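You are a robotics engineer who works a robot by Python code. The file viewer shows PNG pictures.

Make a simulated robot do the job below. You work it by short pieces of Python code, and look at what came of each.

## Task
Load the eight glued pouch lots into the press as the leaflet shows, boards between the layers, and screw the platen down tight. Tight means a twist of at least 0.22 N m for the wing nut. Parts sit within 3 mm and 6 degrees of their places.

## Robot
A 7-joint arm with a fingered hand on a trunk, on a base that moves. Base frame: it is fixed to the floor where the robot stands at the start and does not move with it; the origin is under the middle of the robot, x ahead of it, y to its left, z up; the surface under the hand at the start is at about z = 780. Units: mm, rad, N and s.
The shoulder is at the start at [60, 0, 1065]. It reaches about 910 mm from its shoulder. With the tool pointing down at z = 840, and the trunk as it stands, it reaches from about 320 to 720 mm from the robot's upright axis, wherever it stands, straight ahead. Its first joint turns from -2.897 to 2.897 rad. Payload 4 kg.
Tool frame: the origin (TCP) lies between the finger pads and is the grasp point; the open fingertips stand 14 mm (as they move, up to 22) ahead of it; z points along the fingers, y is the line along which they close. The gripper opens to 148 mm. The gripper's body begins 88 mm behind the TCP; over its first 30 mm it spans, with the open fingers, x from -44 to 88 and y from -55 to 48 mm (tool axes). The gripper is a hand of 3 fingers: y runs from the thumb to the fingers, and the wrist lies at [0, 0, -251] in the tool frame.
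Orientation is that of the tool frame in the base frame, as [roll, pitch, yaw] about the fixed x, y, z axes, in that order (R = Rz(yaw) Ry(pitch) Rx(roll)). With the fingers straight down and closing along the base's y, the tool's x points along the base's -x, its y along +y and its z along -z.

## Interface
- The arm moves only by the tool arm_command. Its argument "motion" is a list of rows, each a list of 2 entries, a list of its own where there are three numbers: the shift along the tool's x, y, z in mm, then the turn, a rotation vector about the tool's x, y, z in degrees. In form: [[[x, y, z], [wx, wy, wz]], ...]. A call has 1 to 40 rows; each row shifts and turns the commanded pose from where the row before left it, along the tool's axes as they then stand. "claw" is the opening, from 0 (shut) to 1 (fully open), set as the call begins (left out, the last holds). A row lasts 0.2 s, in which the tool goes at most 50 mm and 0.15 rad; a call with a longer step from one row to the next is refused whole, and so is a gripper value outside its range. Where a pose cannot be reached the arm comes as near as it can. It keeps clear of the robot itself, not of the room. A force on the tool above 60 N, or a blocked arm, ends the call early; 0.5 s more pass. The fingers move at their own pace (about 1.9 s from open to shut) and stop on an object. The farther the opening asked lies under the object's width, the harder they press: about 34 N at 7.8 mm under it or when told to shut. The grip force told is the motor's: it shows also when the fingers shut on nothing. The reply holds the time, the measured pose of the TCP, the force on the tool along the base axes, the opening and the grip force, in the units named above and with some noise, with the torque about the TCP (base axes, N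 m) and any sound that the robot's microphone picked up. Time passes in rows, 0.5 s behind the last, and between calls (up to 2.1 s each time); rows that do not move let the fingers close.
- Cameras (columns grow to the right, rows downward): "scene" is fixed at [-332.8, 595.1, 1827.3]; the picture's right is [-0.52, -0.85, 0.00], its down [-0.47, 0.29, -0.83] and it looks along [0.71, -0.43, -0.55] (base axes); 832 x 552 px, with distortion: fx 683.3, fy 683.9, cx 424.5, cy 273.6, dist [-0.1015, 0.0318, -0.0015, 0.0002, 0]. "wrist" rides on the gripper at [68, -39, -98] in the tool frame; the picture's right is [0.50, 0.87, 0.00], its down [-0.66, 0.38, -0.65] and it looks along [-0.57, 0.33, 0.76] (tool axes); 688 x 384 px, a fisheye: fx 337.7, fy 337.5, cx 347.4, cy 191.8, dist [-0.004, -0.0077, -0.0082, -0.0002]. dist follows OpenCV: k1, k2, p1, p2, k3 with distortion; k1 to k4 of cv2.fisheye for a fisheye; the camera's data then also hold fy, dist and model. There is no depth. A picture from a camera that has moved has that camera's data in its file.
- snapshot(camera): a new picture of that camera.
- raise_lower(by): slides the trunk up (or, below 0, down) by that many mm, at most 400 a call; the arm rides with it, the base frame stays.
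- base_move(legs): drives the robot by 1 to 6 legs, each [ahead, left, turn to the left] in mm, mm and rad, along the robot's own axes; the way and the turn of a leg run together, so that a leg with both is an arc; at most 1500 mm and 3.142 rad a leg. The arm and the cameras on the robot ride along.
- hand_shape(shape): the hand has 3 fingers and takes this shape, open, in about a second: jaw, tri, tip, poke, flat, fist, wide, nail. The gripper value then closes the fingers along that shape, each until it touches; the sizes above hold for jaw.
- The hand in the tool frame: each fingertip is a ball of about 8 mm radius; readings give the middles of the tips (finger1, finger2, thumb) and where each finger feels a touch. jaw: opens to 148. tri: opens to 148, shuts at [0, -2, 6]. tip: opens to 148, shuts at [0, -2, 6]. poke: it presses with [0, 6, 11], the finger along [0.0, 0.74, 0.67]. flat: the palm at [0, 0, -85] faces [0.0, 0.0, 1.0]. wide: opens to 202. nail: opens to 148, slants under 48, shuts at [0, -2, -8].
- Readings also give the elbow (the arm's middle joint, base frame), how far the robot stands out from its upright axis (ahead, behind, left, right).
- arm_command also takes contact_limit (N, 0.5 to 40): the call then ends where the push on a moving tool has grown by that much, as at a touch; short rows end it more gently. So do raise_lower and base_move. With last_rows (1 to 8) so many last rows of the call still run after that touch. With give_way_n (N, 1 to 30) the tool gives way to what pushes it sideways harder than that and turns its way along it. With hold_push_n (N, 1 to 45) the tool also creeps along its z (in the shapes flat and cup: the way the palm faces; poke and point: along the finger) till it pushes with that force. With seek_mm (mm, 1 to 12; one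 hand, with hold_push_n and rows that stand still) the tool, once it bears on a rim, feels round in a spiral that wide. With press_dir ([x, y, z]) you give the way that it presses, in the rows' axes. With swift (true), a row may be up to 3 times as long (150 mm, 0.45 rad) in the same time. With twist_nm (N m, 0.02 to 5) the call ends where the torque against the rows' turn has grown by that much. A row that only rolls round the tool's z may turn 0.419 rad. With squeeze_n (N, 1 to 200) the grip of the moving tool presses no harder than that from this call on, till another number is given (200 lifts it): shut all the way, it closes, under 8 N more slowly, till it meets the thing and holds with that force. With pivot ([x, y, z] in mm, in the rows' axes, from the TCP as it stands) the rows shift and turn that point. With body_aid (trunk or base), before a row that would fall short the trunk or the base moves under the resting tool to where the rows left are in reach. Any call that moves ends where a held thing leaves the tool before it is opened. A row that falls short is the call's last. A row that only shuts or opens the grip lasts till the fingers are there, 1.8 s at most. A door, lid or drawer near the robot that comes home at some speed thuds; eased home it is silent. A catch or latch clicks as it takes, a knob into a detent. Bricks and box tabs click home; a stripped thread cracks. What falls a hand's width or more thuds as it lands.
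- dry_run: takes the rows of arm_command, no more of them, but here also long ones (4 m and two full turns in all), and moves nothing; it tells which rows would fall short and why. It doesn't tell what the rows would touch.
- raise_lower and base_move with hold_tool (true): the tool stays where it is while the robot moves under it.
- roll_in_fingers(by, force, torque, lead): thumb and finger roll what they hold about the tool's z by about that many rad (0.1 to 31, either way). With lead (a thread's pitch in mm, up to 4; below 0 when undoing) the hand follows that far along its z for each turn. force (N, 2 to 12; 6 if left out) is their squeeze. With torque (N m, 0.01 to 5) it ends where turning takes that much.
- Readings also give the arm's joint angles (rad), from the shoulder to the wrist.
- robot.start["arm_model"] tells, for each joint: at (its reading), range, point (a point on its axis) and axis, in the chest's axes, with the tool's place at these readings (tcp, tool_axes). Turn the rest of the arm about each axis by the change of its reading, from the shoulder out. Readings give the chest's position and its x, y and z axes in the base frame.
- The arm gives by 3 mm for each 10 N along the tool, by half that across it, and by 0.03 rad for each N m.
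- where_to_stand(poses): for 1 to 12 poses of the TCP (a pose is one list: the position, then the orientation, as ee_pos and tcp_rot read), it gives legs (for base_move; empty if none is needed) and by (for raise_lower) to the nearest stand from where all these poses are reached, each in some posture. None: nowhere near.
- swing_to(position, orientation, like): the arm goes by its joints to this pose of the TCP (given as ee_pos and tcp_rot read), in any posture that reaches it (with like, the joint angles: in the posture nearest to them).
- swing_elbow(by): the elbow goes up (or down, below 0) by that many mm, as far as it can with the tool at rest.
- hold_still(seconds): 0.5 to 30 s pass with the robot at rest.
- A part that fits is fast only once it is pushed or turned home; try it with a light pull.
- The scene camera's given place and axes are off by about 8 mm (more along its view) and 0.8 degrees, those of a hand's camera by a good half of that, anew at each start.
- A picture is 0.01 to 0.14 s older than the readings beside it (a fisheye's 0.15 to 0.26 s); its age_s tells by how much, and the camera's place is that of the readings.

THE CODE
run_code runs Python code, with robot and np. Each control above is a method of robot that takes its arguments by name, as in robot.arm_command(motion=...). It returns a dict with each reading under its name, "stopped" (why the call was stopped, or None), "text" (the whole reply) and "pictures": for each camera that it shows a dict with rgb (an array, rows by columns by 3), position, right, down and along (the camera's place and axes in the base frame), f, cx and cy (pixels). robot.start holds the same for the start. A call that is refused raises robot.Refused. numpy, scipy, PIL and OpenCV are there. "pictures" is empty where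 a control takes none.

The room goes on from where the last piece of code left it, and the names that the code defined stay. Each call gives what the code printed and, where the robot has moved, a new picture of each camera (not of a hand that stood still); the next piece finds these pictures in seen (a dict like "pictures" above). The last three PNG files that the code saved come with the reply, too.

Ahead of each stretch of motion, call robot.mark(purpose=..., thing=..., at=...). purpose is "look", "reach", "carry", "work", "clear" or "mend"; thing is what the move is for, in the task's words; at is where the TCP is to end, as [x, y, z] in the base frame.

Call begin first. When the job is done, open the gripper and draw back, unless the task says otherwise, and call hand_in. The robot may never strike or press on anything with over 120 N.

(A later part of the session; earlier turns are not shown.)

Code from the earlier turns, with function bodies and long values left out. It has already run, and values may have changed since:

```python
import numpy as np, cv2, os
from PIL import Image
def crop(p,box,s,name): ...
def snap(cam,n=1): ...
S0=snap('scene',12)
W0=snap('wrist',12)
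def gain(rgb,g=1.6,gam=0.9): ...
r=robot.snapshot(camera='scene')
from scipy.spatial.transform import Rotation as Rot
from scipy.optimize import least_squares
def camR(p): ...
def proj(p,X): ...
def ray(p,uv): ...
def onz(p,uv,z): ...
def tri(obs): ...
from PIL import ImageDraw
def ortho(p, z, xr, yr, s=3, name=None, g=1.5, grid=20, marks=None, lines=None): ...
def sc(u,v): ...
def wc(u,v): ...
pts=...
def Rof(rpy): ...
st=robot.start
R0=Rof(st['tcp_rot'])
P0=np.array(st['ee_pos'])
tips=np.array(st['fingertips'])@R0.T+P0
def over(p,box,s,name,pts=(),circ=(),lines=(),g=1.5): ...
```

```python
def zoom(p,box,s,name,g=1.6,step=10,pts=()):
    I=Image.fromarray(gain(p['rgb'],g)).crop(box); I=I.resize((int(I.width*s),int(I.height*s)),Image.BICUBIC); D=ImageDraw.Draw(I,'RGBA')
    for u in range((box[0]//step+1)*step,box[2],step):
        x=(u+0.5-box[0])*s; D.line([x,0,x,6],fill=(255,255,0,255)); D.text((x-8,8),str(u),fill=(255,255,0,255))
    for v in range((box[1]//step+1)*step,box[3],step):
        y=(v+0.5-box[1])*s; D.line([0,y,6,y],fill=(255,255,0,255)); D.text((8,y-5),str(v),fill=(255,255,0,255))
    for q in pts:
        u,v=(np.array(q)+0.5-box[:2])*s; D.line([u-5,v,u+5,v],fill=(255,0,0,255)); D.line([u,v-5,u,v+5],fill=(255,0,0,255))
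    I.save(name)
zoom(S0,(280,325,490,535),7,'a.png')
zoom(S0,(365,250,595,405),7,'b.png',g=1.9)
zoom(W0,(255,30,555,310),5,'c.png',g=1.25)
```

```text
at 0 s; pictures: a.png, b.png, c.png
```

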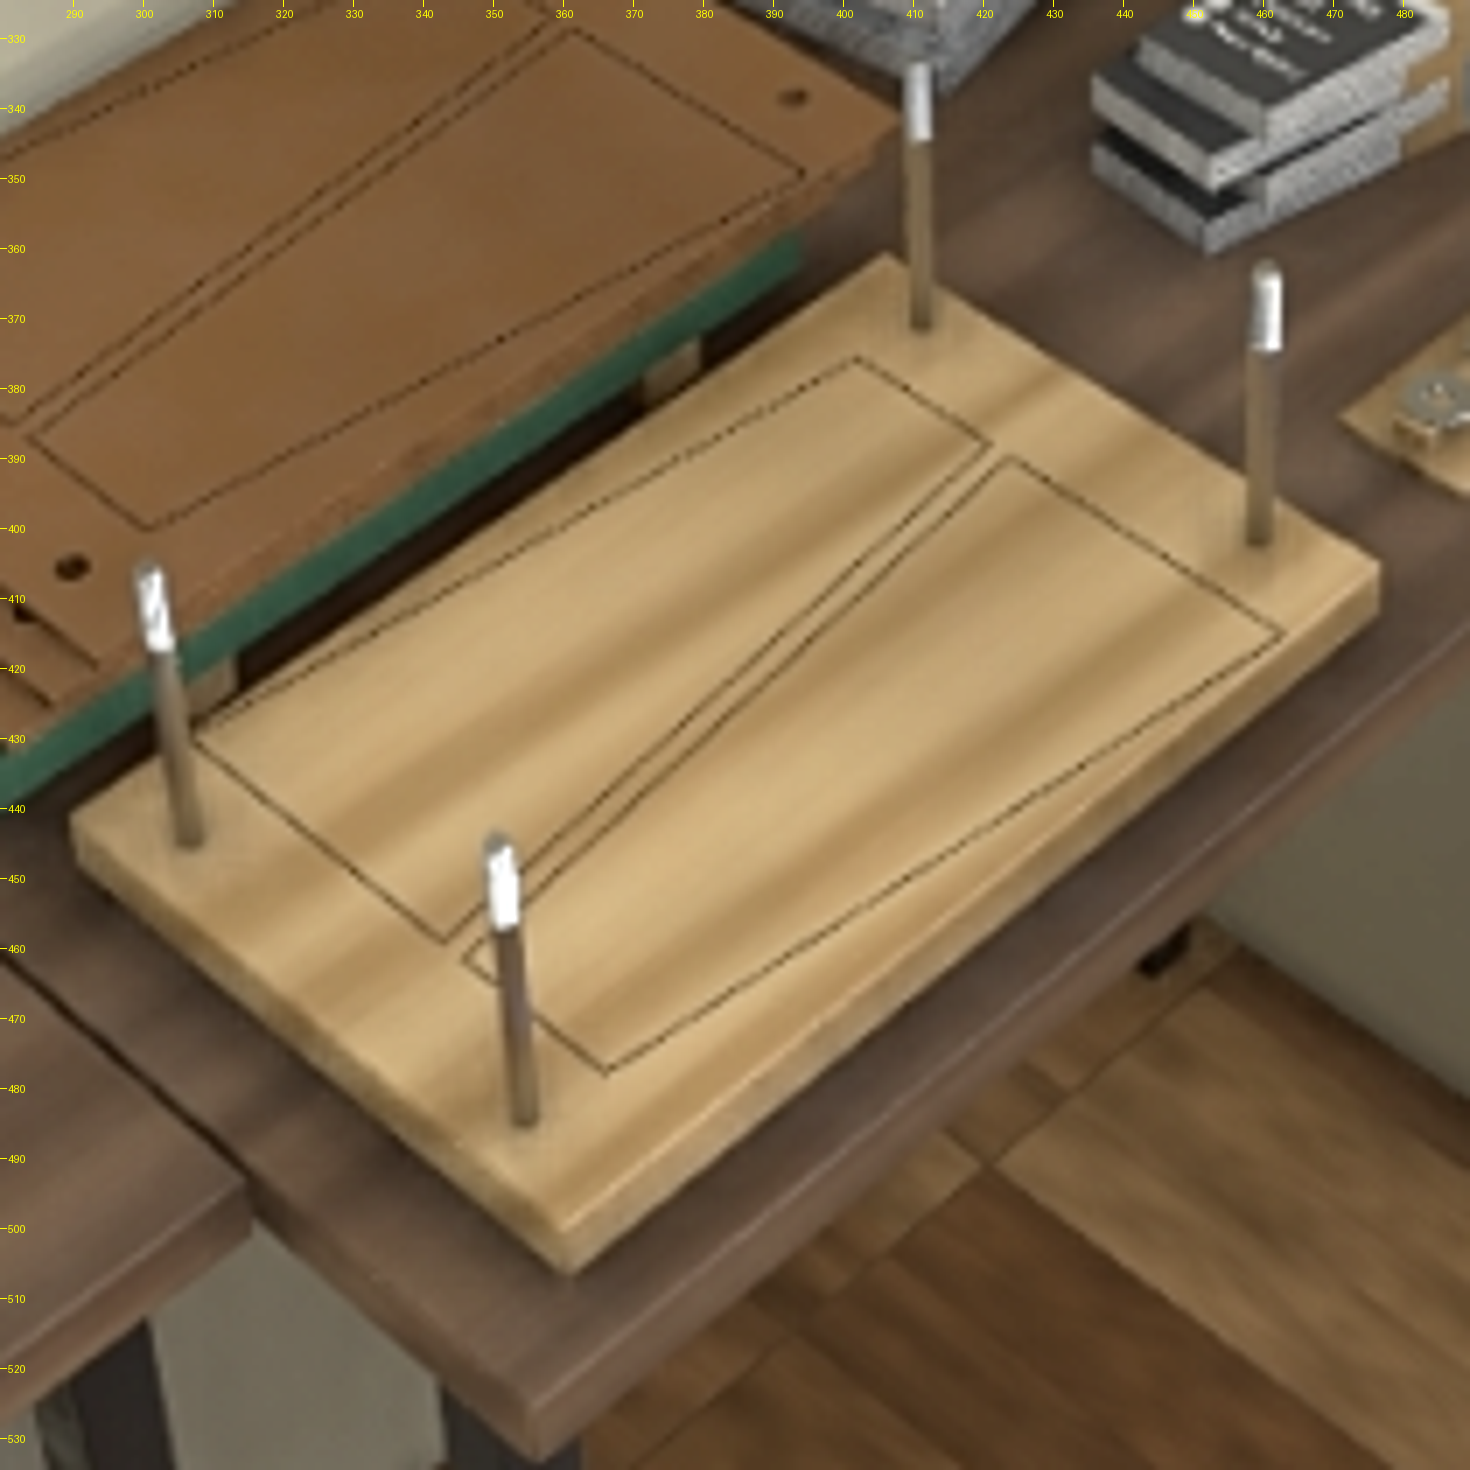

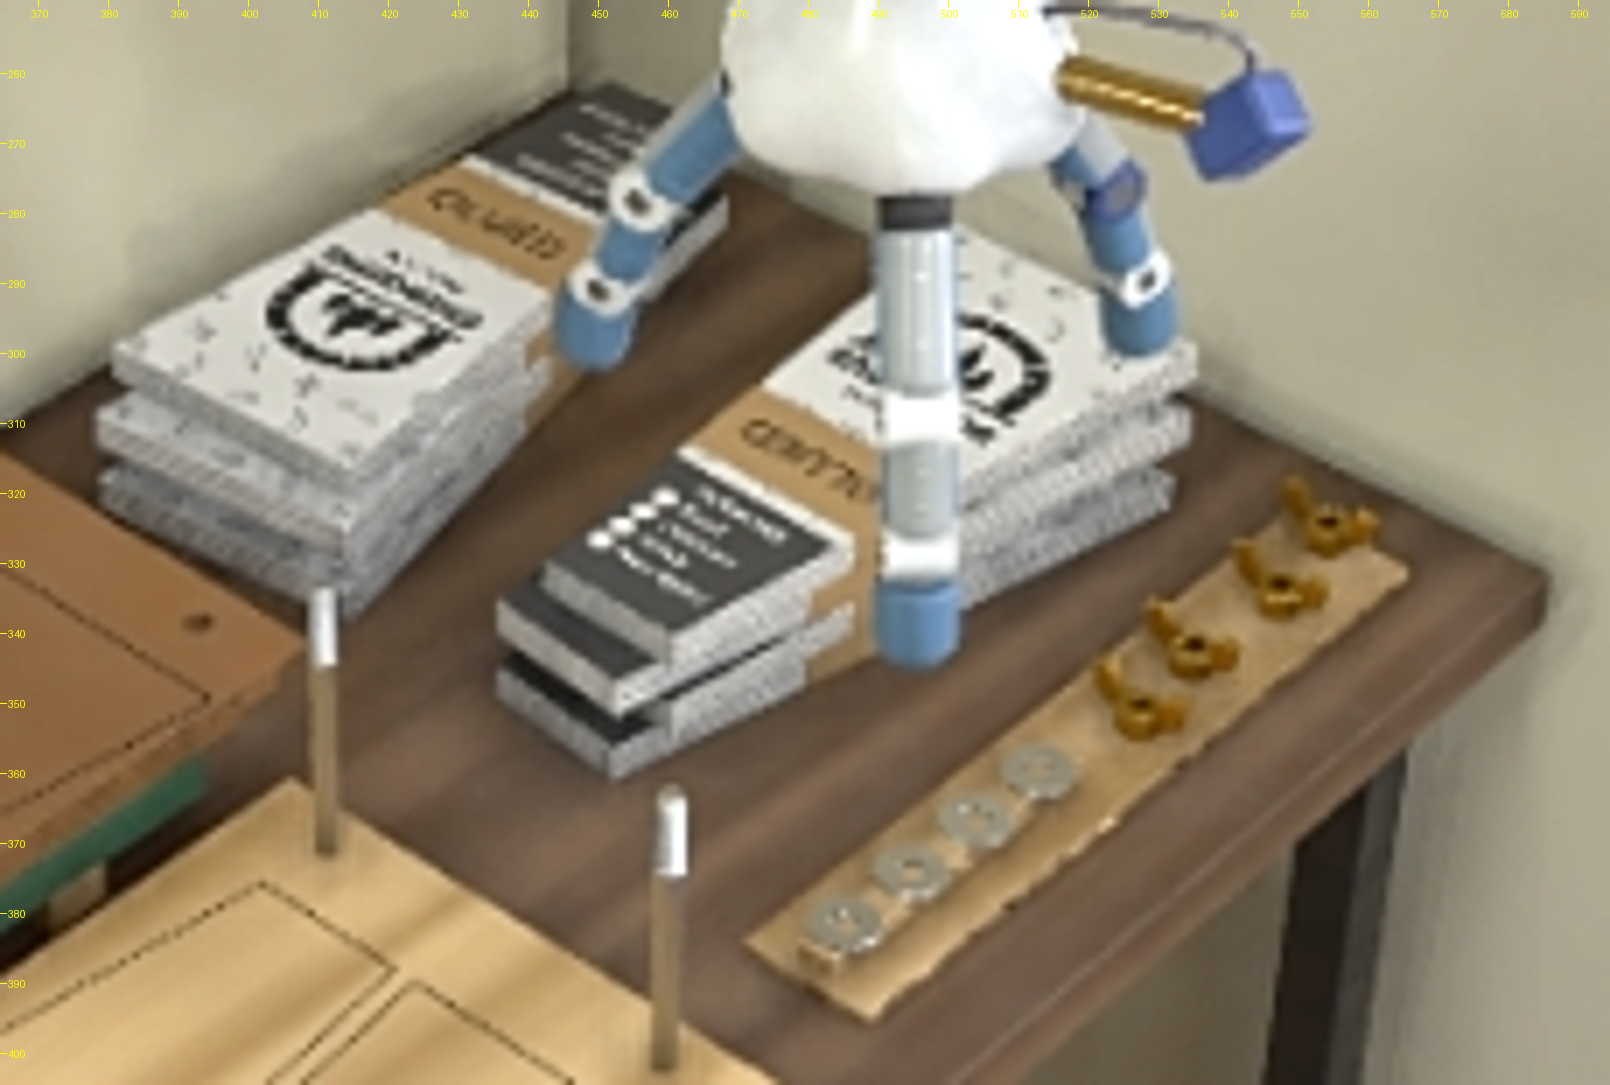

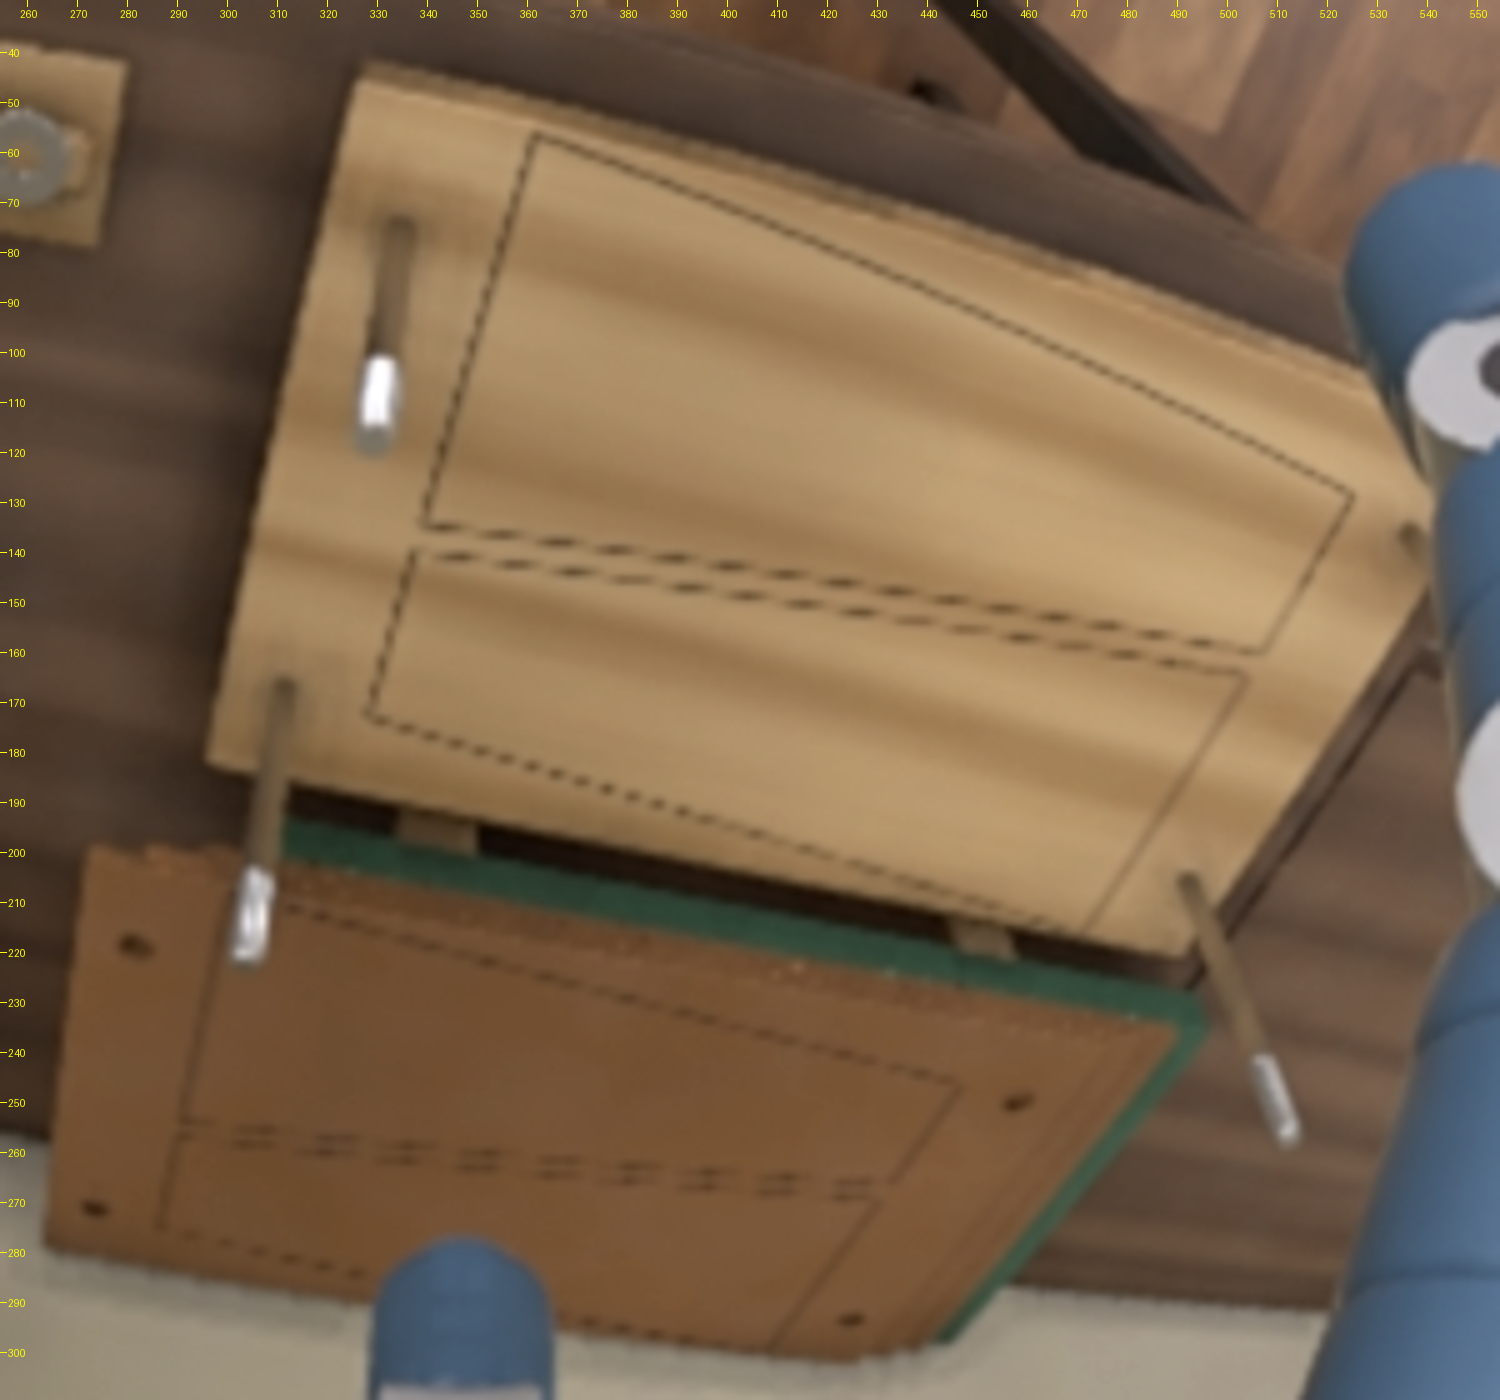

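```python
def corr(p,c):
    # c: 3 shifts (camera axes, mm), 3 turns (camera axes, rad)
    q=dict(p); R=camR(p); q['position']=p['position']+np.array(c[:3])@R
    R2=Rot.from_rotvec(c[3:6]).as_matrix().T@R
    q['right'],q['down'],q['along']=R2; return q
def px(box,s): return lambda u,v:(box[0]+u/s-0.5,box[1]+v/s-0.5)
A=px((280,325),7); B=px((365,250),7); C=px((255,30),5); Dd=px((205,295),7); E=px((60,0),3); F=px((400,180),6); G=px((0,0),2.2)
def frame(cx,cy,yaw,z):
    # a: along the long side to the left, b: toward the wall
    ea=np.array([-np.sin(yaw),np.cos(yaw),0]); eb=np.array([np.cos(yaw),np.sin(yaw),0])
    return lambda a,b,h=0: np.array([cx,cy,z+h])+a*ea+b*eb
par0=dict(cx=538,cy=157,yaw=0.245,z=805,Lh=163,Wh=103,sa=145,sb=69,sh=102,th=72,ol=121,o1=100,o2=10,o3=19,o4=76,bt=18,
 bx=750,by=185,byaw=0.245,bz=840,bL=163,bW=103)
def model(P):
    f=frame(P['cx'],P['cy'],P['yaw'],P['z']); g=frame(P['bx'],P['by'],P['byaw'],P['bz']); M={}
    for n,(sa,sb) in dict(NR=(-1,-1),NL=(1,-1),FR=(-1,1),FL=(1,1)).items():
        M['c'+n]=f(sa*P['Lh'],sb*P['Wh']); M['cb'+n]=f(sa*P['Lh'],sb*P['Wh'],-P['bt'])
        M['f'+n]=f(sa*P['sa'],sb*P['sb']); M['t'+n]=f(sa*P['sa'],sb*P['sb'],P['sh']); M['s'+n]=f(sa*P['sa'],sb*P['sb'],P['th'])
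        M['h'+n]=g(sa*P['sa'],sb*P['sb']); M['bc'+n]=g(sa*P['bL'],sb*P['bW'])
    for pre,h in (('o',f),('bo',g)):
        for n,s in (('N',1),('F',-1)):
            M[pre+n+'1']=h(-s*P['ol'],-s*P['o1']); M[pre+n+'2']=h(-s*P['ol'],s*P['o2']); M[pre+n+'3']=h(s*P['ol'],-s*P['o3']); M[pre+n+'4']=h(s*P['ol'],-s*P['o4'])
    return M
obsS={'cNR':A(1381,566),'cNL':A(564,1229),'cFR':A(886,251),'cFL':A(69,820),'cbNL':A(568,1277),'cbNR':A(1379,610),
'fNR':A(1259,540),'fNL':A(525,1121),'fFR':A(921,325),'fFL':A(190,843),'tNR':A(1267,268),'tNL':A(498,838),'tFR':A(918,66),'tFL':A(148,569),
'oN1':A(1284,635),'oN2':A(1011,456),'oN3':A(462,960),'oN4':A(606,1075),'oF1':A(193,739),'oF2':A(444,943),'oF3':A(992,443),'oF4':A(857,357),
'hNR':Dd(1318,307),'hFR':Dd(1029,129),'hNL':Dd(597,777),'hFL':Dd(316,553),'bcFR':Dd(1003,69),'bcNR':Dd(1428,320),'bcFL':Dd(212,532),'bcNL':Dd(625,868),
'boN1':Dd(1331,384),'boN2':Dd(1097,237),'boN3':Dd(553,649),'boN4':Dd(675,741),'boF1':Dd(329,469),'boF2':Dd(538,636),'boF3':Dd(1081,226),'boF4':Dd(968,156)}
obsW={'cNR':C(356,82),'cFR':C(205,762),'cFL':C(1180,957),'fNR':C(401,229),'fFR':C(284,688),'fFL':C(1187,880),'fNL':C(1409,534),'tNR':C(373,441),'tFR':C(247,956),'tFL':C(1290,1136),
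'oN1':C(536,133),'oN2':C(424,524),'oN3':C(1263,653),'oN4':C(1354,494),'oF2':C(1248,677),'oF3':C(414,551),'oF4':C(368,715),
'hNR':C(136,946),'hFR':C(94,1209),'hNL':C(1018,1102),'hFL':C(850,1321),'bcFR':C(44,1247),'bcNR':C(88,856),'boN4':C(963,1085),'boN3':C(892,1187),'boF4':C(158,1227)}
free={'w1':(B(845,922),E(598,184)),'w2':(B(912,869),E(522,171)),'w3':(B(976,818),E(448,160)),'w4':(B(1039,770),E(378,151)),
'n1':(B(1141,706),E(285,129)),'n2':(B(1193,648),E(219,133)),'n3':(B(1281,591),E(141,125)),'n4':(B(1329,522),E(81,135)),
'st1':(B(745,942),E(644,238)),'st2':(B(871,1012),E(661,129)),'st3':(B(1411,573),E(78,77)),
'lf1':(B(356,474),E(495,627)),'lf2':(B(111,350),E(503,776)),'ln1':(B(542,568),E(474,524)),'ln2':(B(669,640),E(480,422)),'ln3':(B(1198,347),E(38,291))}
tipS=[F(578,962),F(297,708),F(768,695)]
tipW=[G(1201,185),G(763,641),G(331,183)]
tipN=np.array([[71,41,6],[-71,41,6],[0,-82,6]])
keys=list(par0); fk=list(free)
def res(x,show=False):
    cs=x[:6]*[1,1,1,1e-3,1e-3,1e-3]; cw=x[6:12]*[1,1,1,1e-3,1e-3,1e-3]; P=dict(zip(keys,x[12:12+len(keys)])); Fp=x[12+len(keys):].reshape(-1,3)
    s=corr(S0,cs); w=corr(W0,cw); M=model(P); r=[]
    for p,o in ((s,obsS),(w,obsW)):
        d=proj(p,np.array([M[k] for k in o]))-np.array(list(o.values())); r.append(d.ravel()/0.4)
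        if show: print({k:tuple(e.round(1)) for k,e in zip(o,d) if np.abs(e).max()>0.6})
    r.append((proj(s,Fp)-[free[k][0] for k in fk]).ravel()/0.5); r.append((proj(w,Fp)-[free[k][1] for k in fk]).ravel()/0.5)
    T=tipN@R0.T+P0
    r.append((proj(s,T)-tipS).ravel()/0.8); r.append((proj(w,T)-tipW).ravel()/2.5)
    if show: print(proj(s,T)-tipS,proj(w,T)-tipW)
    r.append(x[:12]/[6,6,10,10,10,10,3,3,5,6,6,6])
    for a,b in((0,1),(1,2),(2,3),(4,5),(5,6),(6,7),(8,9),(9,10)): r.append([(Fp[a,2]-Fp[b,2])/0.2])
    return np.concatenate(r)
x0=np.r_[np.zeros(12),[par0[k] for k in keys],np.concatenate([tri([(S0,a),(W0,b)])[0] for a,b in free.values()])]
sol=least_squares(res,x0,loss='soft_l1',x_scale='jac'); x=sol.x; res(x,True)
print(x[:12]); PAR=dict(zip(keys,x[12:12+len(keys)])); print({k:round(v,3 if 'yaw' in k else 1) for k,v in PAR.items()})
sd=np.sqrt(np.diag(np.linalg.inv(sol.jac.T@sol.jac))); print(sd[:12+len(keys)])
CS=x[:6]*[1,1,1,1e-3,1e-3,1e-3]; CW=x[6:12]*[1,1,1,1e-3,1e-3,1e-3]
def toab(X,P=None):
    P=P or PAR; d=np.asarray(X,float)-[P['cx'],P['cy'],0]; y=P['yaw']
    return np.stack([-np.sin(y)*d[...,0]+np.cos(y)*d[...,1],np.cos(y)*d[...,0]+np.sin(y)*d[...,1],d[...,2]],-1)
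FP=dict(zip(fk,x[12+len(keys):].reshape(-1,3)))
for k,v in FP.items(): print(k,v,toab(v))
print(toab([PAR['bx'],PAR['by'],PAR['bz']]))
```

```text
{'tFR': (np.float64(-0.2), np.float64(-0.6)), 'bcNR': (np.float64(0.1), np.float64(0.8)), 'boF1': (np.float64(-0.6), np.float64(0.1))}
{'fFR': (np.float64(0.6), np.float64(-0.5)), 'tFR': (np.float64(-0.5), np.float64(1.0))}
[[ 0.05 -0.4 ]
 [ 1.18  0.13]
 [-0.33  0.91]] [[ 0.27  1.18]
 [ 0.45 -1.46]
 [-0.08  0.26]]
[ -1.47   4.6   18.16  -4.39  -6.09   4.07   2.05  -1.65   0.26   0.62 -12.59  -6.92]
{'cx': np.float64(547.9), 'cy': np.float64(161.3), 'yaw': np.float64(0.271), 'z': np.float64(805.6), 'Lh': np.float64(163.7), 'Wh': np.float64(102.3), 'sa': np.float64(146.0), 'sb': np.float64(69.2), 'sh': np.float64(106.1), 'th': np.float64(1689.8), 'ol': np.float64(121.8), 'o1': np.float64(100.0), 'o2': np.float64(9.0), 'o3': np.float64(17.4), 'o4': np.float64(74.0), 'bt': np.float64(19.8), 'bx': np.float64(770.4), 'by': np.float64(194.0), 'byaw': np.float64(0.272), 'bz': np.float64(834.5), 'bL': np.float64(163.0), 'bW': np.float64(102.3)}
Traceback (most recent call last):
  File "code6", line 57, in <module>
    sd=np.sqrt(np.diag(np.linalg.inv(sol.jac.T@sol.jac))); print(sd[:12+len(keys)])
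                       ~~~~~~~~~~~~~^^^^^^^^^^^^^^^^^^^
numpy.linalg.LinAlgError: Singular matrix
at 0 s; pictures: none, as the robot has not moved
```

```python
sd=np.sqrt(np.diag(np.linalg.pinv(sol.jac.T@sol.jac))); print(sd[:12+len(keys)])
CS=x[:6]*[1,1,1,1e-3,1e-3,1e-3]; CW=x[6:12]*[1,1,1,1e-3,1e-3,1e-3]
def toab(X,P=None):
    P=P or PAR; d=np.asarray(X,float)-[P['cx'],P['cy'],0]; y=P['yaw']
    return np.stack([-np.sin(y)*d[...,0]+np.cos(y)*d[...,1],np.cos(y)*d[...,0]+np.sin(y)*d[...,1],d[...,2]],-1)
def AB(a,b=None,z=None,P=None):
    P=P or PAR; v=np.asarray(a,float) if b is None else np.stack(np.broadcast_arrays(a,b,z),-1).astype(float); y=P['yaw']
    return np.stack([P['cx']-np.sin(y)*v[...,0]+np.cos(y)*v[...,1],P['cy']+np.cos(y)*v[...,0]+np.sin(y)*v[...,1],v[...,2]],-1)
FP=dict(zip(fk,x[12+len(keys):].reshape(-1,3)))
for k,v in FP.items(): print(k,v,toab(v))
print('board',toab([PAR['bx'],PAR['by'],PAR['bz']]))
s0=corr(S0,CS); w0=corr(W0,CW)
def onab(p,uv,axis,val):
    o=toab(p['position']); d=toab(p['position']+ray(p,uv)[0])-o; return o+d*(val-o[axis])/d[axis]
bb=toab([PAR['bx'],PAR['by'],PAR['bz']])[1]-102.3
for n,q in dict(plat_top_NL=Dd(497,990),plat_bot_NL=Dd(502,1040),plat_bot_NR=Dd(1330,474),b3NL=Dd(532,957),b2NL=Dd(578,911),b1NL=Dd(625,868),batt=Dd(760,900),batt2=Dd(1226,585)).items(): print(n,onab(s0,q,1,bb))
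zt=PAR['z']-PAR['bt']
for n,q in dict(tabNL=A(538,1400),tabNR=B(1550,578),tabFL=Dd(62,752),corner=B(570,92),wallr=B(1200,395),lefttab=A(245,1180),lotNbot=B(613,780),lotNbot2=B(1172,508),lotFbot=B(350,617),lotFbot2=B(100,500)).items(): print(n,onab(s0,q,2,zt))
for n,q in dict(lotN_a=B(542,568),lotN_b=B(669,640),lotN_c=B(1198,347),lotN_d=B(962,226),lotF_a=B(111,350),lotF_b=B(356,474),lotF_c=B(728,199),lotF_d=B(609,82)).items(): print(n,onab(s0,q,2,FP['ln2'][2]))
L=px((235,25),6)
for bw in (330,345):
    p=onab(s0,L(35,1150),1,bw); print('shelf',p,onab(s0,L(415,1362),2,p[2]),onab(s0,L(1412,862),2,p[2]))
```

```text
[ 4.34  3.01 14.41  2.11  3.82  3.22  0.81  0.71  1.02  2.38  3.36  3.52  2.22  2.61  0.    4.33  2.02  1.32  1.78  0.9   1.41  0.    1.49  1.32  0.39  0.44
  0.99  0.96  4.84  3.5   0.    4.09  2.06  1.44]
w1 [549.98 -85.99 796.2 ] [-238.83  -64.28  796.2 ]
w2 [ 558.51 -117.43  796.2 ] [-271.41  -64.48  796.2 ]
w3 [ 567.26 -149.02  796.2 ] [-304.19  -64.51  796.2 ]
w4 [ 575.85 -180.41  796.19] [-336.73  -64.64  796.19]
n1 [ 582.68 -226.81  796.71] [-383.26  -70.49  796.71]
n2 [ 596.61 -260.16  796.71] [-419.12  -66.01  796.71]
n3 [ 607.02 -305.68  796.7 ] [-465.77  -68.17  796.7 ]
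n4 [ 624.55 -343.18  796.7 ] [-506.6   -61.33  796.7 ]
st1 [566.71 -59.47 788.13] [-217.76  -41.05  788.13]
st2 [519.99 -73.43 788.14] [-218.69  -89.81  788.14]
st3 [ 599.95 -358.56  788.13] [-514.83  -89.14  788.13]
lf1 [784.3  -49.25 821.59] [-266.2   171.32  821.59]
lf2 [891.36 -12.9  832.63] [-259.86  284.21  832.63]
ln1 [713.12 -77.2  830.39] [-274.06   95.26  830.39]
ln2 [656.21 -90.31 832.28] [-271.44   36.91  832.28]
ln3 [ 686.97 -330.2   838.04] [-510.81    2.29  838.04]
board [-28.16 223.07 834.55]
plat_top_NL [180.82 120.77 819.8 ]
plat_bot_NL [182.33 120.77 800.64]
plat_bot_NR [-145.09  120.77  801.21]
b3NL [168.09 120.77 823.19]
b2NL [151.07 120.77 828.62]
b1NL [133.75 120.77 832.78]
batt [ 90.68 120.77 787.28]
batt2 [-98.15 120.77 785.04]
tabNL [ 194.25 -124.59  785.71]
tabNR [-544.61 -127.6   785.71]
tabFL [198.69 325.5  785.71]
corner [-545.6   323.71  785.71]
wallr [-549.55   23.03  785.71]
lefttab [201.21 -17.57 785.71]
lotNbot [-249.08   40.77  785.71]
lotNbot2 [-488.73   -8.46  785.71]
lotFbot [-251.36  161.29  785.71]
lotFbot2 [-238.43  270.29  785.71]
lotN_a [-271.62   92.54  832.28]
lotN_b [-271.78   37.81  832.28]
lotN_c [-517.94    6.18  832.28]
lotN_d [-521.1   112.74  832.28]
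lotF_a [-259.87  284.18  832.28]
lotF_b [-266.74  172.3   832.28]
lotF_c [-477.11  186.25  832.28]
lotF_d [-506.78  270.06  832.28]
shelf [  52.15  330.   1175.56] [  49.46  136.06 1175.56] [-411.26  139.78 1175.56]
shelf [  43.69  345.   1166.47] [  40.97  148.29 1166.47] [-426.32  152.07 1166.47]
at 0 s; pictures: none, as the robot has not moved
```

```python
from scipy.spatial.transform import Slerp
import pickle
STATE=dict(r=robot.start,P=P0.copy(),R=R0.copy())
VIEWS={'W0':W0,'S0':S0}
def meas(r=None):
    r=r or STATE['r']; return np.array(r['ee_pos'],float),Rof(r['tcp_rot'])
def Bmat():
    y=PAR['yaw']; return np.array([[-np.sin(y),np.cos(y),0],[np.cos(y),np.sin(y),0],[0,0,1]]).T   # columns: a,b,z in base (a,b,z is left-handed)
def dirab(v): return Bmat()@np.array(v,float)
def Rtool(zab,yab):
    z=dirab(zab); z/=np.linalg.norm(z); y=dirab(yab); y=y-z*(y@z); y/=np.linalg.norm(y); return np.c_[np.cross(y,z),y,z]
def Rdown(deg=0):
    # fingers down, thumb toward the robot, turned left by deg
    return Rot.from_euler('z',deg,degrees=True).as_matrix()@Rtool((0,0,-1),(0,1,0))
def rpy(R): return Rot.from_matrix(R).as_euler('xyz').tolist()
def report(r,tag=''):
    P,R=meas(r); e=P-STATE['P']; er=Rot.from_matrix(R@STATE['R'].T).as_rotvec()
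    print(tag,'t',r.get('clock'),'stop',r['stopped'],'| abz',toab(P),'err',e,np.degrees(er),'| F',r['wrist_force'],'T',r['wrist_torque'],'| w',r['width'],r['gripper_force'])
def sync(r):
    STATE['r']=r; STATE['P'],STATE['R']=meas(r)
def path(wps,v=200,w=0.6,blend=25,acc=500,start=None,vend=None):
    P,R=start or (STATE['P'],STATE['R'])
    Ps=[np.array(P,float)]; Rs=[R]
    for p,r in wps: Ps.append(np.array(p,float)); Rs.append(Rs[-1] if r is None else r)
    rs=Rot.from_matrix(np.array(Rs)); k=v/w
    seg=[max(np.linalg.norm(Ps[i+1]-Ps[i]),k*(rs[i+1]*rs[i].inv()).magnitude(),1e-3) for i in range(len(Ps)-1)]
    s=np.r_[0,np.cumsum(seg)]; Lt=s[-1]; sl=Slerp(s,rs); Ps=np.array(Ps)
    lin=lambda t:np.stack([np.interp(t,s,Ps[:,i]) for i in range(3)],-1)
    def at(t):
        h=min(blend,t,Lt-t); tt=np.clip(t+np.linspace(-h,h,11),0,Lt)
        return lin(tt).mean(0),sl(tt).mean().as_matrix()
    g=np.linspace(0,Lt,400); vv=np.minimum(v,np.sqrt(2*acc*np.minimum(g,Lt-g)+100))
    T=np.r_[0,np.cumsum(np.diff(g)/(0.5*(vv[1:]+vv[:-1])))]; n=max(1,int(np.ceil(T[-1]/0.2)))
    return [at(t) for t in np.interp(np.linspace(0,T[-1],n+1)[1:],T,g)]
def torows(poses,start=None):
    P,R=start or (STATE['P'],STATE['R']); rows=[]
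    for p,r in poses:
        rows.append([(R.T@(p-P)).round(3).tolist(),np.degrees(Rot.from_matrix(R.T@r).as_rotvec()).round(4).tolist()]); P,R=p,r
    return rows
def run(poses,hold=0,tag='',**kw):
    poses=list(poses)+[poses[-1] if len(poses) else (STATE['P'],STATE['R'])]*hold
    for i in range(0,len(poses),40):
        ch=poses[i:i+40]; r=robot.arm_command(motion=torows(ch),**kw); STATE['r']=r
        STATE['P'],STATE['R']=ch[-1]
        report(r,tag)
        if r['stopped'] or any(k in kw for k in('hold_push_n','give_way_n')): sync(r)
        extra=[l for l in r['text'].split('\n') if l.split(':')[0] not in robot.start or l.startswith('text')]
        if extra: print('   ',extra)
        if r['stopped']: break
    return r
def go(wps,hold=0,tag='',v=200,w=0.6,blend=25,acc=500,**kw): return run(path(wps,v,w,blend,acc),hold,tag,**kw)
def dry(wps,**kw):
    r=robot.dry_run(motion=torows(path(wps,**kw))[:40]); print(r['text']); return r
def view(name,cam='wrist',n=4):
    p=snap(cam,n); p['state']={k:v for k,v in STATE['r'].items() if k not in('pictures','arm_model')}; VIEWS[name]=p; return p
def fix(p): return corr(p,CW if p['model']!='radial' else CS)
def robab(r=None):
    r=r or STATE['r']; x_,y_,h=r['robot x, y, heading']; return toab([x_,y_,0])[:2],h-PAR['yaw']
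def leg(a,b,h=None):
    x_,y_,h0=STATE['r']['robot x, y, heading']; d=AB(a,b,0)[:2]-[x_,y_]; c,s=np.cos(h0),np.sin(h0)
    return [float(c*d[0]+s*d[1]),float(-s*d[0]+c*d[1]),0.0 if h is None else float(h+PAR['yaw']-h0)]
print(robab(), leg(-80,-400))
poses=[list(AB(*p))+rpy(Rdown(d)) for p,d in (((-385,75,835),-6),((-380,240,835),6),((-12,-30,815),-6),((12,75,815),6),((-12,-30,960),-6))]
try: print(robot.where_to_stand(poses=poses)['text'])
except Exception as e: print(e)
zoom(S0,(455,140,605,270),9,'a.png')
zoom(S0,(230,185,350,275),10,'b.png')
print(toab(tri([(s0,(116,543)),(w0,(634,243))])[0]))
for q in ((615,255),(625,215),(686,230),(650,380)): print(onab(w0,q,2,790))
```

```text
(array([  -7.24, -569.17]), np.float64(-0.2721691466566976)) [182.50637532441564, -24.605888187537325, 0.0]
legs: [[300.0, -150.0, 0.0], [0.0, 0.0, 0.262]]
by: 0.0
[525.2   58.74 863.51]
[615.92 143.99 790.  ]
[513.44  23.38 790.  ]
[911.29   1.39 790.  ]
[6074.27 2949.11  790.  ]
at 0 s; pictures: scene, wrist, a.png, b.png
```

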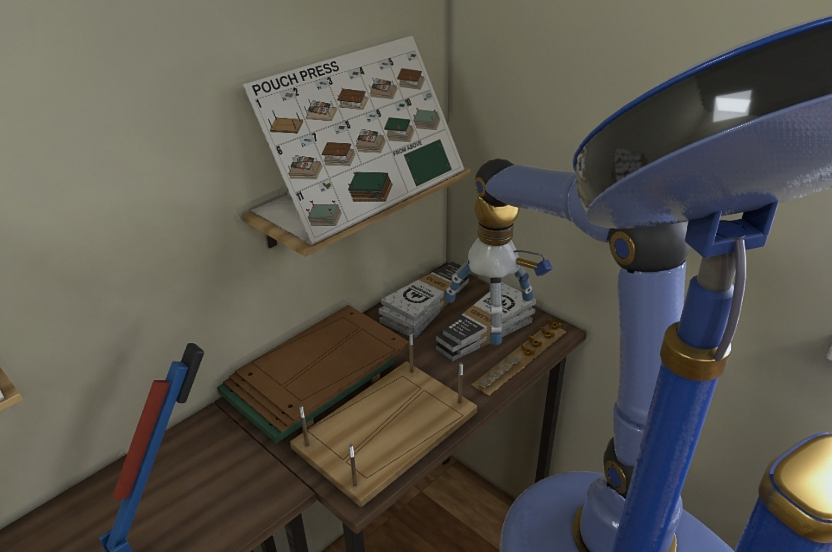

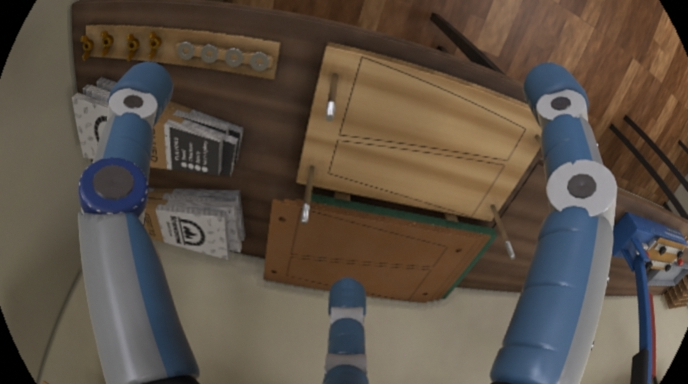

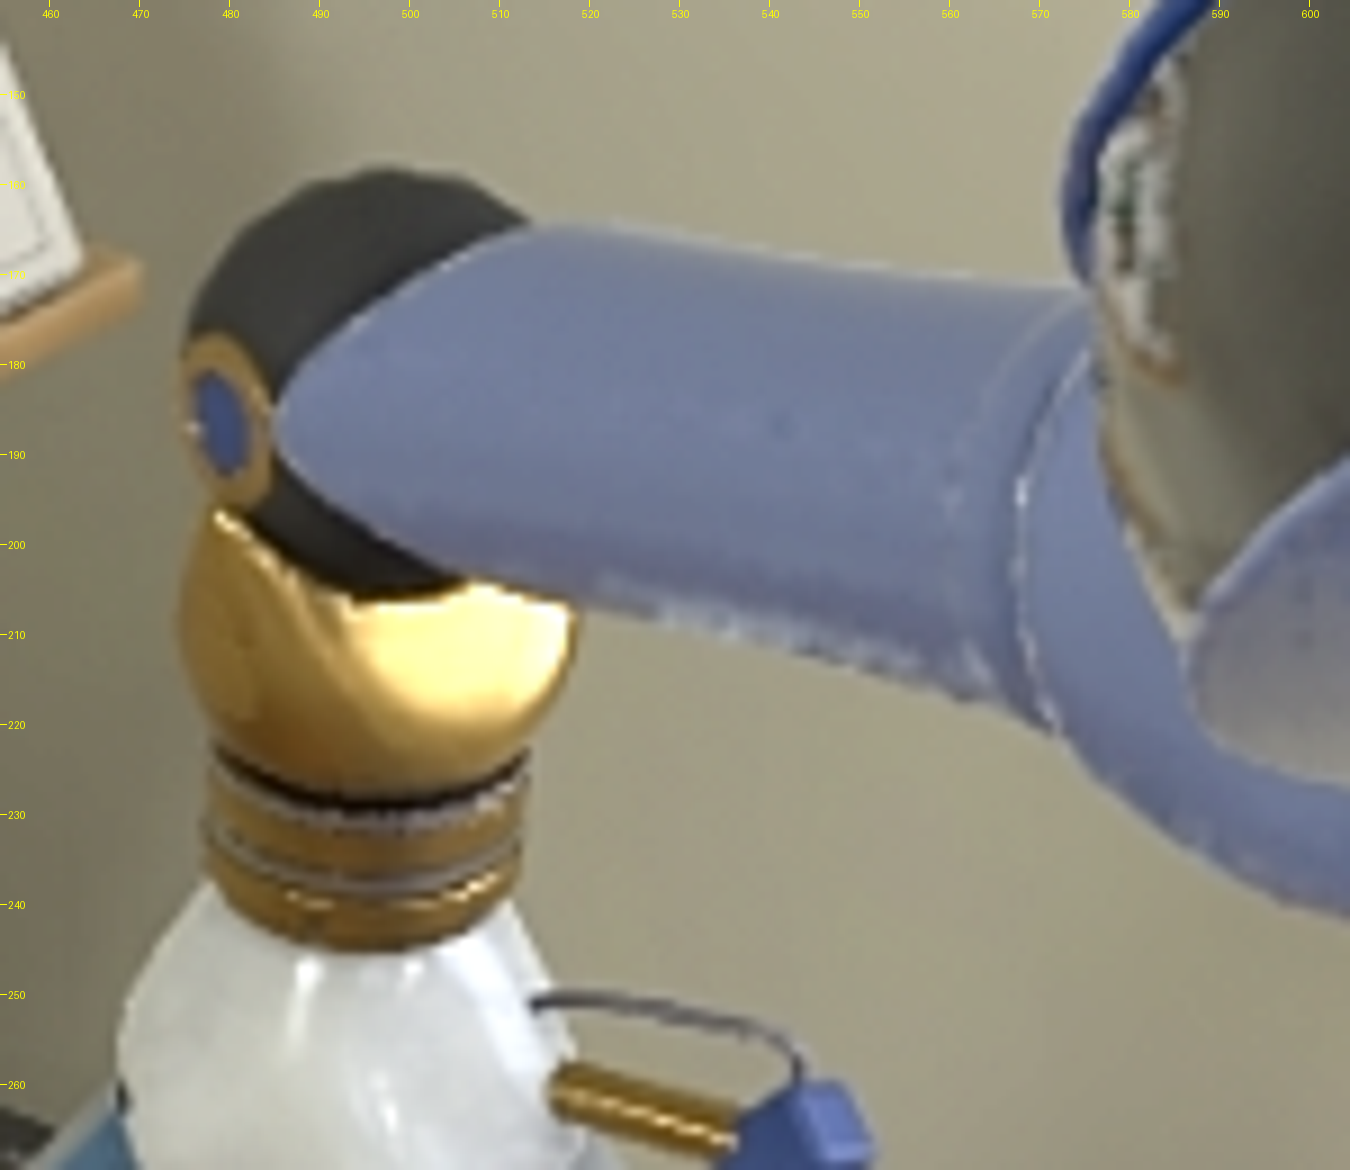

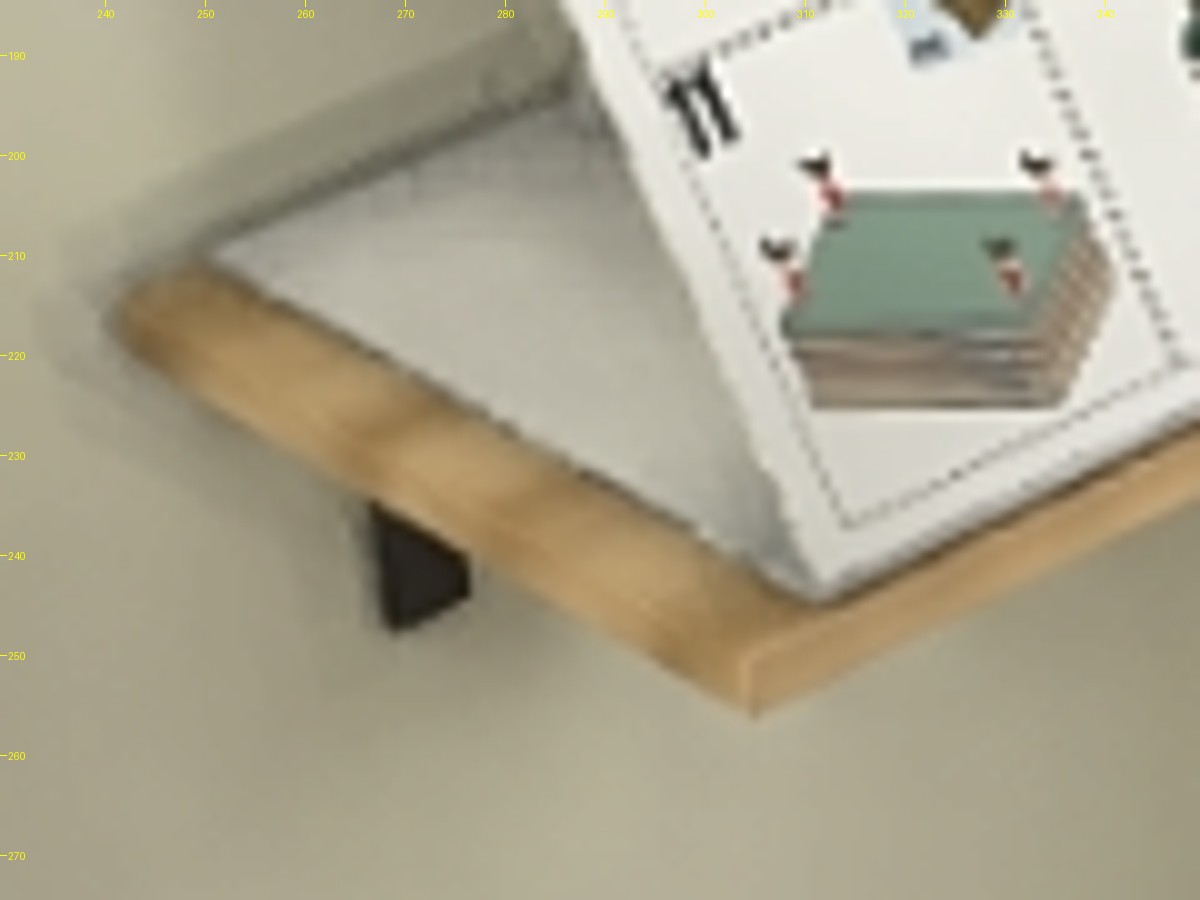

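```python
zoom(S0,(70,330,240,552),5,'a.png'); zoom(W0,(590,190,688,384),6,'b.png',g=1.3)
def plane(p,uv1,uv2):
    d=ray(p,[uv1,uv2]); n=np.cross(d[0],d[1]); return n/np.linalg.norm(n),p['position']
n,o=plane(w0,(638,265),(646,350))
for q in ((119,535),(150,450),(178,368),(193,347)):
    d=ray(s0,q)[0]; t=(o-s0['position'])@n/(d@n); X=s0['position']+t*d; print(q,toab(X),proj(w0,X))
```

```text
(119, 535) [518.69  60.13 902.39] [638.13 265.76]
(150, 450) [ 430.35   57.62 1030.06] [644.56 317.81]
(178, 368) [ 353.19   57.2  1146.47] [645.32 382.12]
(193, 347) [ 325.03   51.32 1173.06] [644.02 399.01]
at 0 s; pictures: a.png, b.png
```

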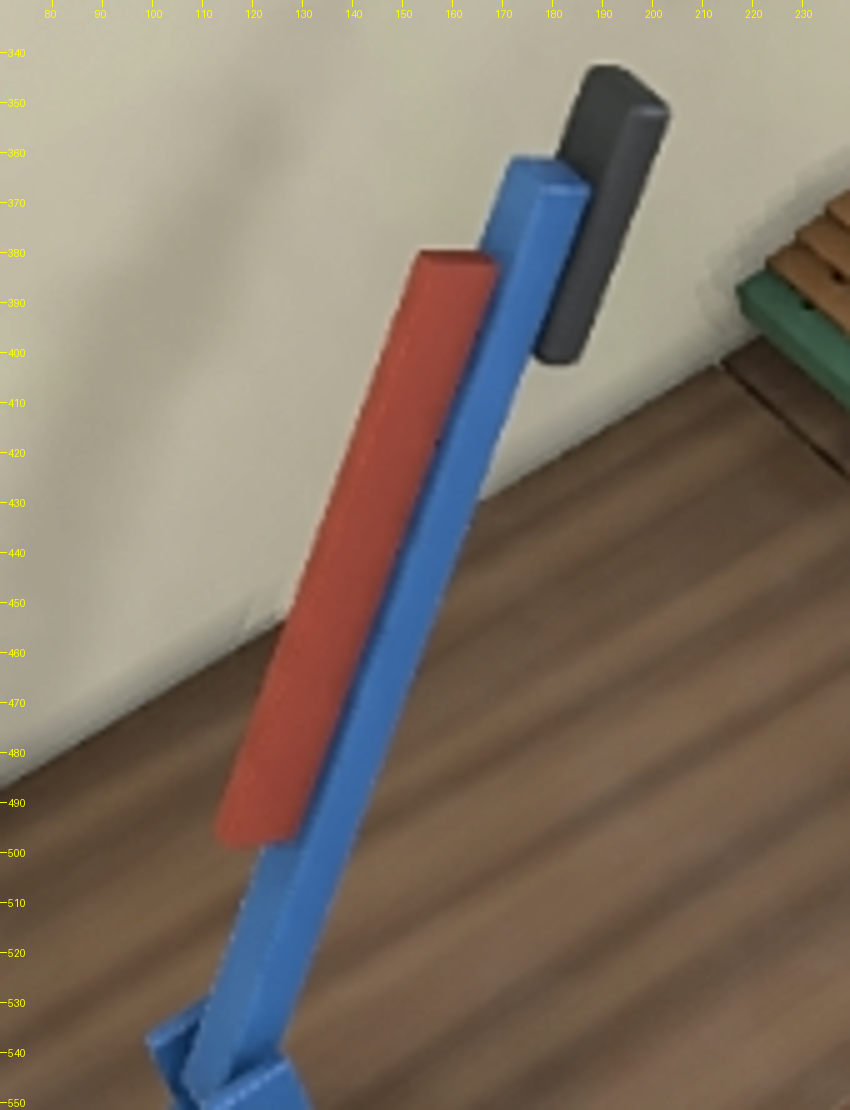

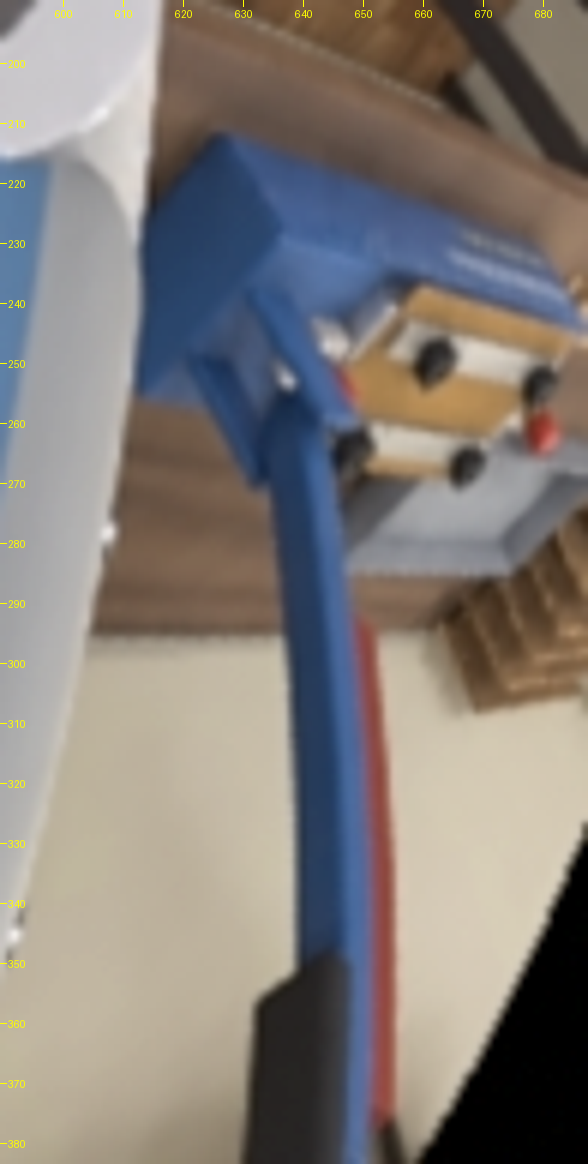

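```python
robot.mark(purpose='reach',thing='first pouch lot (near stack)',at=AB(-385,75,833).tolist())
r=robot.raise_lower(by=-115); report(r); sync(r); view('W1')
r=robot.base_move(legs=[leg(-80,-400)]); report(r); sync(r); view('W2'); print(r['text']); print(robab())
for k in ('W0','W1','W2'):
    p=VIEWS[k]; s=p.get('state',robot.start); P,R=meas(s); print((p['position']-P)@R, np.degrees(Rot.from_matrix(camR(p)@R@(camR(W0)@R0).T).as_rotvec()))
```

```text
t 2.0 stop None | abz [-145.33 -135.93  968.5 ] err [   1.5   -0.3 -115.3] [0. 0. 0.] | F [0.1, 0.2, -1.0] T [0.01, -0.04, 0.0] | w 148.0 0.0
 t 3.9 stop None | abz [-215.8   31.3  968.4] err [180.  -23.1  -0.1] [-0.   -0.    0.13] | F [-0.8, -0.2, 0.7] T [-0.01, -0.01, 0.03] | w 148.0 0.1
clock: 3.9
ee_pos: [635.9, -38.2, 968.4]
tcp_rot: [3.14, -0.001, -3.141]
wrist_force: [-0.8, -0.2, 0.7]
wrist_torque: [-0.01, -0.01, 0.03]
width: 148.0
gripper_force: 0.1
shape: jaw
fingertips: [[70.6, 40.7, 6.3], [-72.0, 41.2, 5.7], [-0.7, -82.1, 6.2]]
joint angles: [0.101, 0.117, 0.07, 1.756, -0.009, 1.271, -1.6]
elbow: [318.4, -30.0, 1278.7]
trunk travel left (down, up): [-385.0, 205.0]
robot x, y, heading: [180.9, -22.4, 0.003]
stands out: [537.0, 327.0, 321.0, 286.0]
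chest position: [181.8, -25.1, 951.2]
chest axes: [[1.0, 0.0016, 0.0005], [-0.0016, 1.0, -0.0002], [-0.0005, 0.0002, 1.0]]
(array([ -78.7 , -402.84]), np.float64(-0.2681691466566976))
[ 66.94 -38.65 -97.79] [0. 0. 0.]
[ 69.74 -38.86 -97.49] [0.02 0.1  0.01]
[ 66.82 -40.6  -98.6 ] [-0.05  0.06  0.14]
at 4 s; pictures: scene, wrist
```

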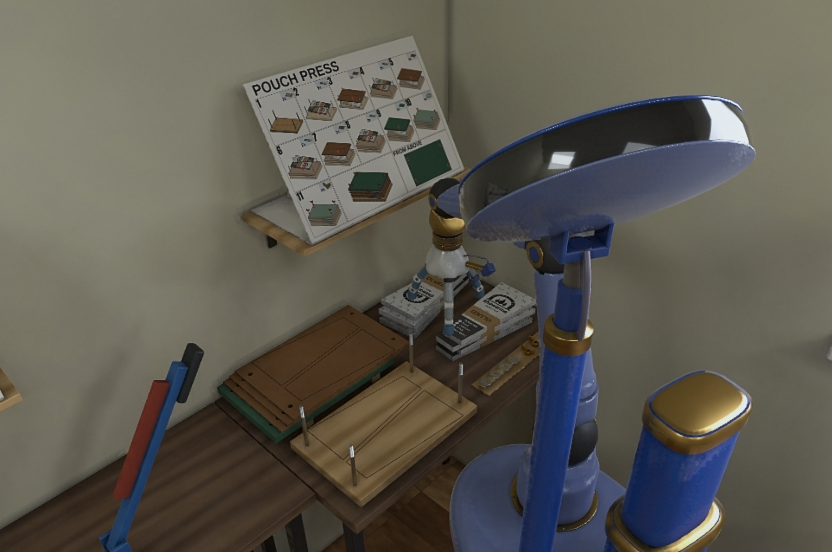

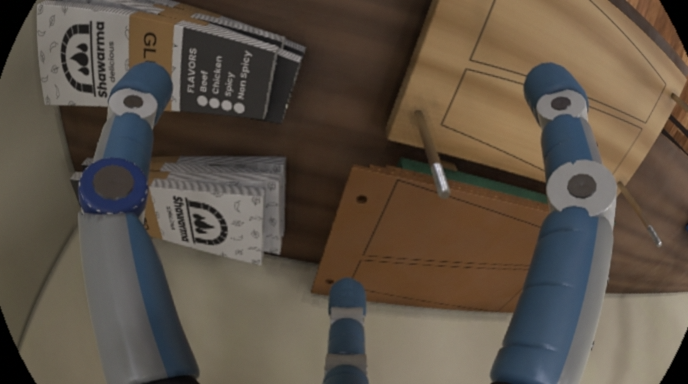

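```python
for k in ('W0','W1','W2'): print(VIEWS[k]['position'],VIEWS[k]['along'],VIEWS[k]['right'])
for i in range(4):
    q=robot.snapshot(camera='wrist')['pictures']['wrist']; print(q['position'],q['along'],q['age_s'])
print(seen['wrist']['position'])
def presslines(P):
    M=model(P); L=[[M['cNR'],M['cNL'],M['cFL'],M['cFR'],M['cNR']],[M['bcNR'],M['bcNL'],M['bcFL'],M['bcFR'],M['bcNR']]]
    for n in('oN','oF','boN','boF'): L.append([M[n+i] for i in '12341'])
    for n in('NR','NL','FR','FL'): L.append([M['f'+n],M['t'+n]])
    return L
over(fix(VIEWS['W1']),(0,0,688,384),2.3,'a.png',lines=presslines(PAR),g=1.3)
over(fix(VIEWS['W2']),(0,0,688,384),2.3,'b.png',lines=presslines(PAR),g=1.5)
```

```text
[ 387.5  -53.5 1181.6] [ 0.57  0.33 -0.76] [-0.5   0.87  0.  ]
[ 386.2  -54.  1066. ] [ 0.57  0.33 -0.76] [-0.5   0.87 -0.  ]
[ 569.2  -79.  1067. ] [ 0.57  0.33 -0.76] [-0.5   0.86 -0.  ]
[ 569.2  -79.  1067. ] [ 0.57  0.33 -0.76] 0.185
[ 569.2  -79.  1067. ] [ 0.57  0.33 -0.76] 0.185
[ 569.2  -79.  1067. ] [ 0.57  0.33 -0.76] 0.185
[ 569.2  -79.  1067. ] [ 0.57  0.33 -0.76] 0.185
[ 569.2  -79.  1067. ]
at 4 s; pictures: a.png, b.png
```

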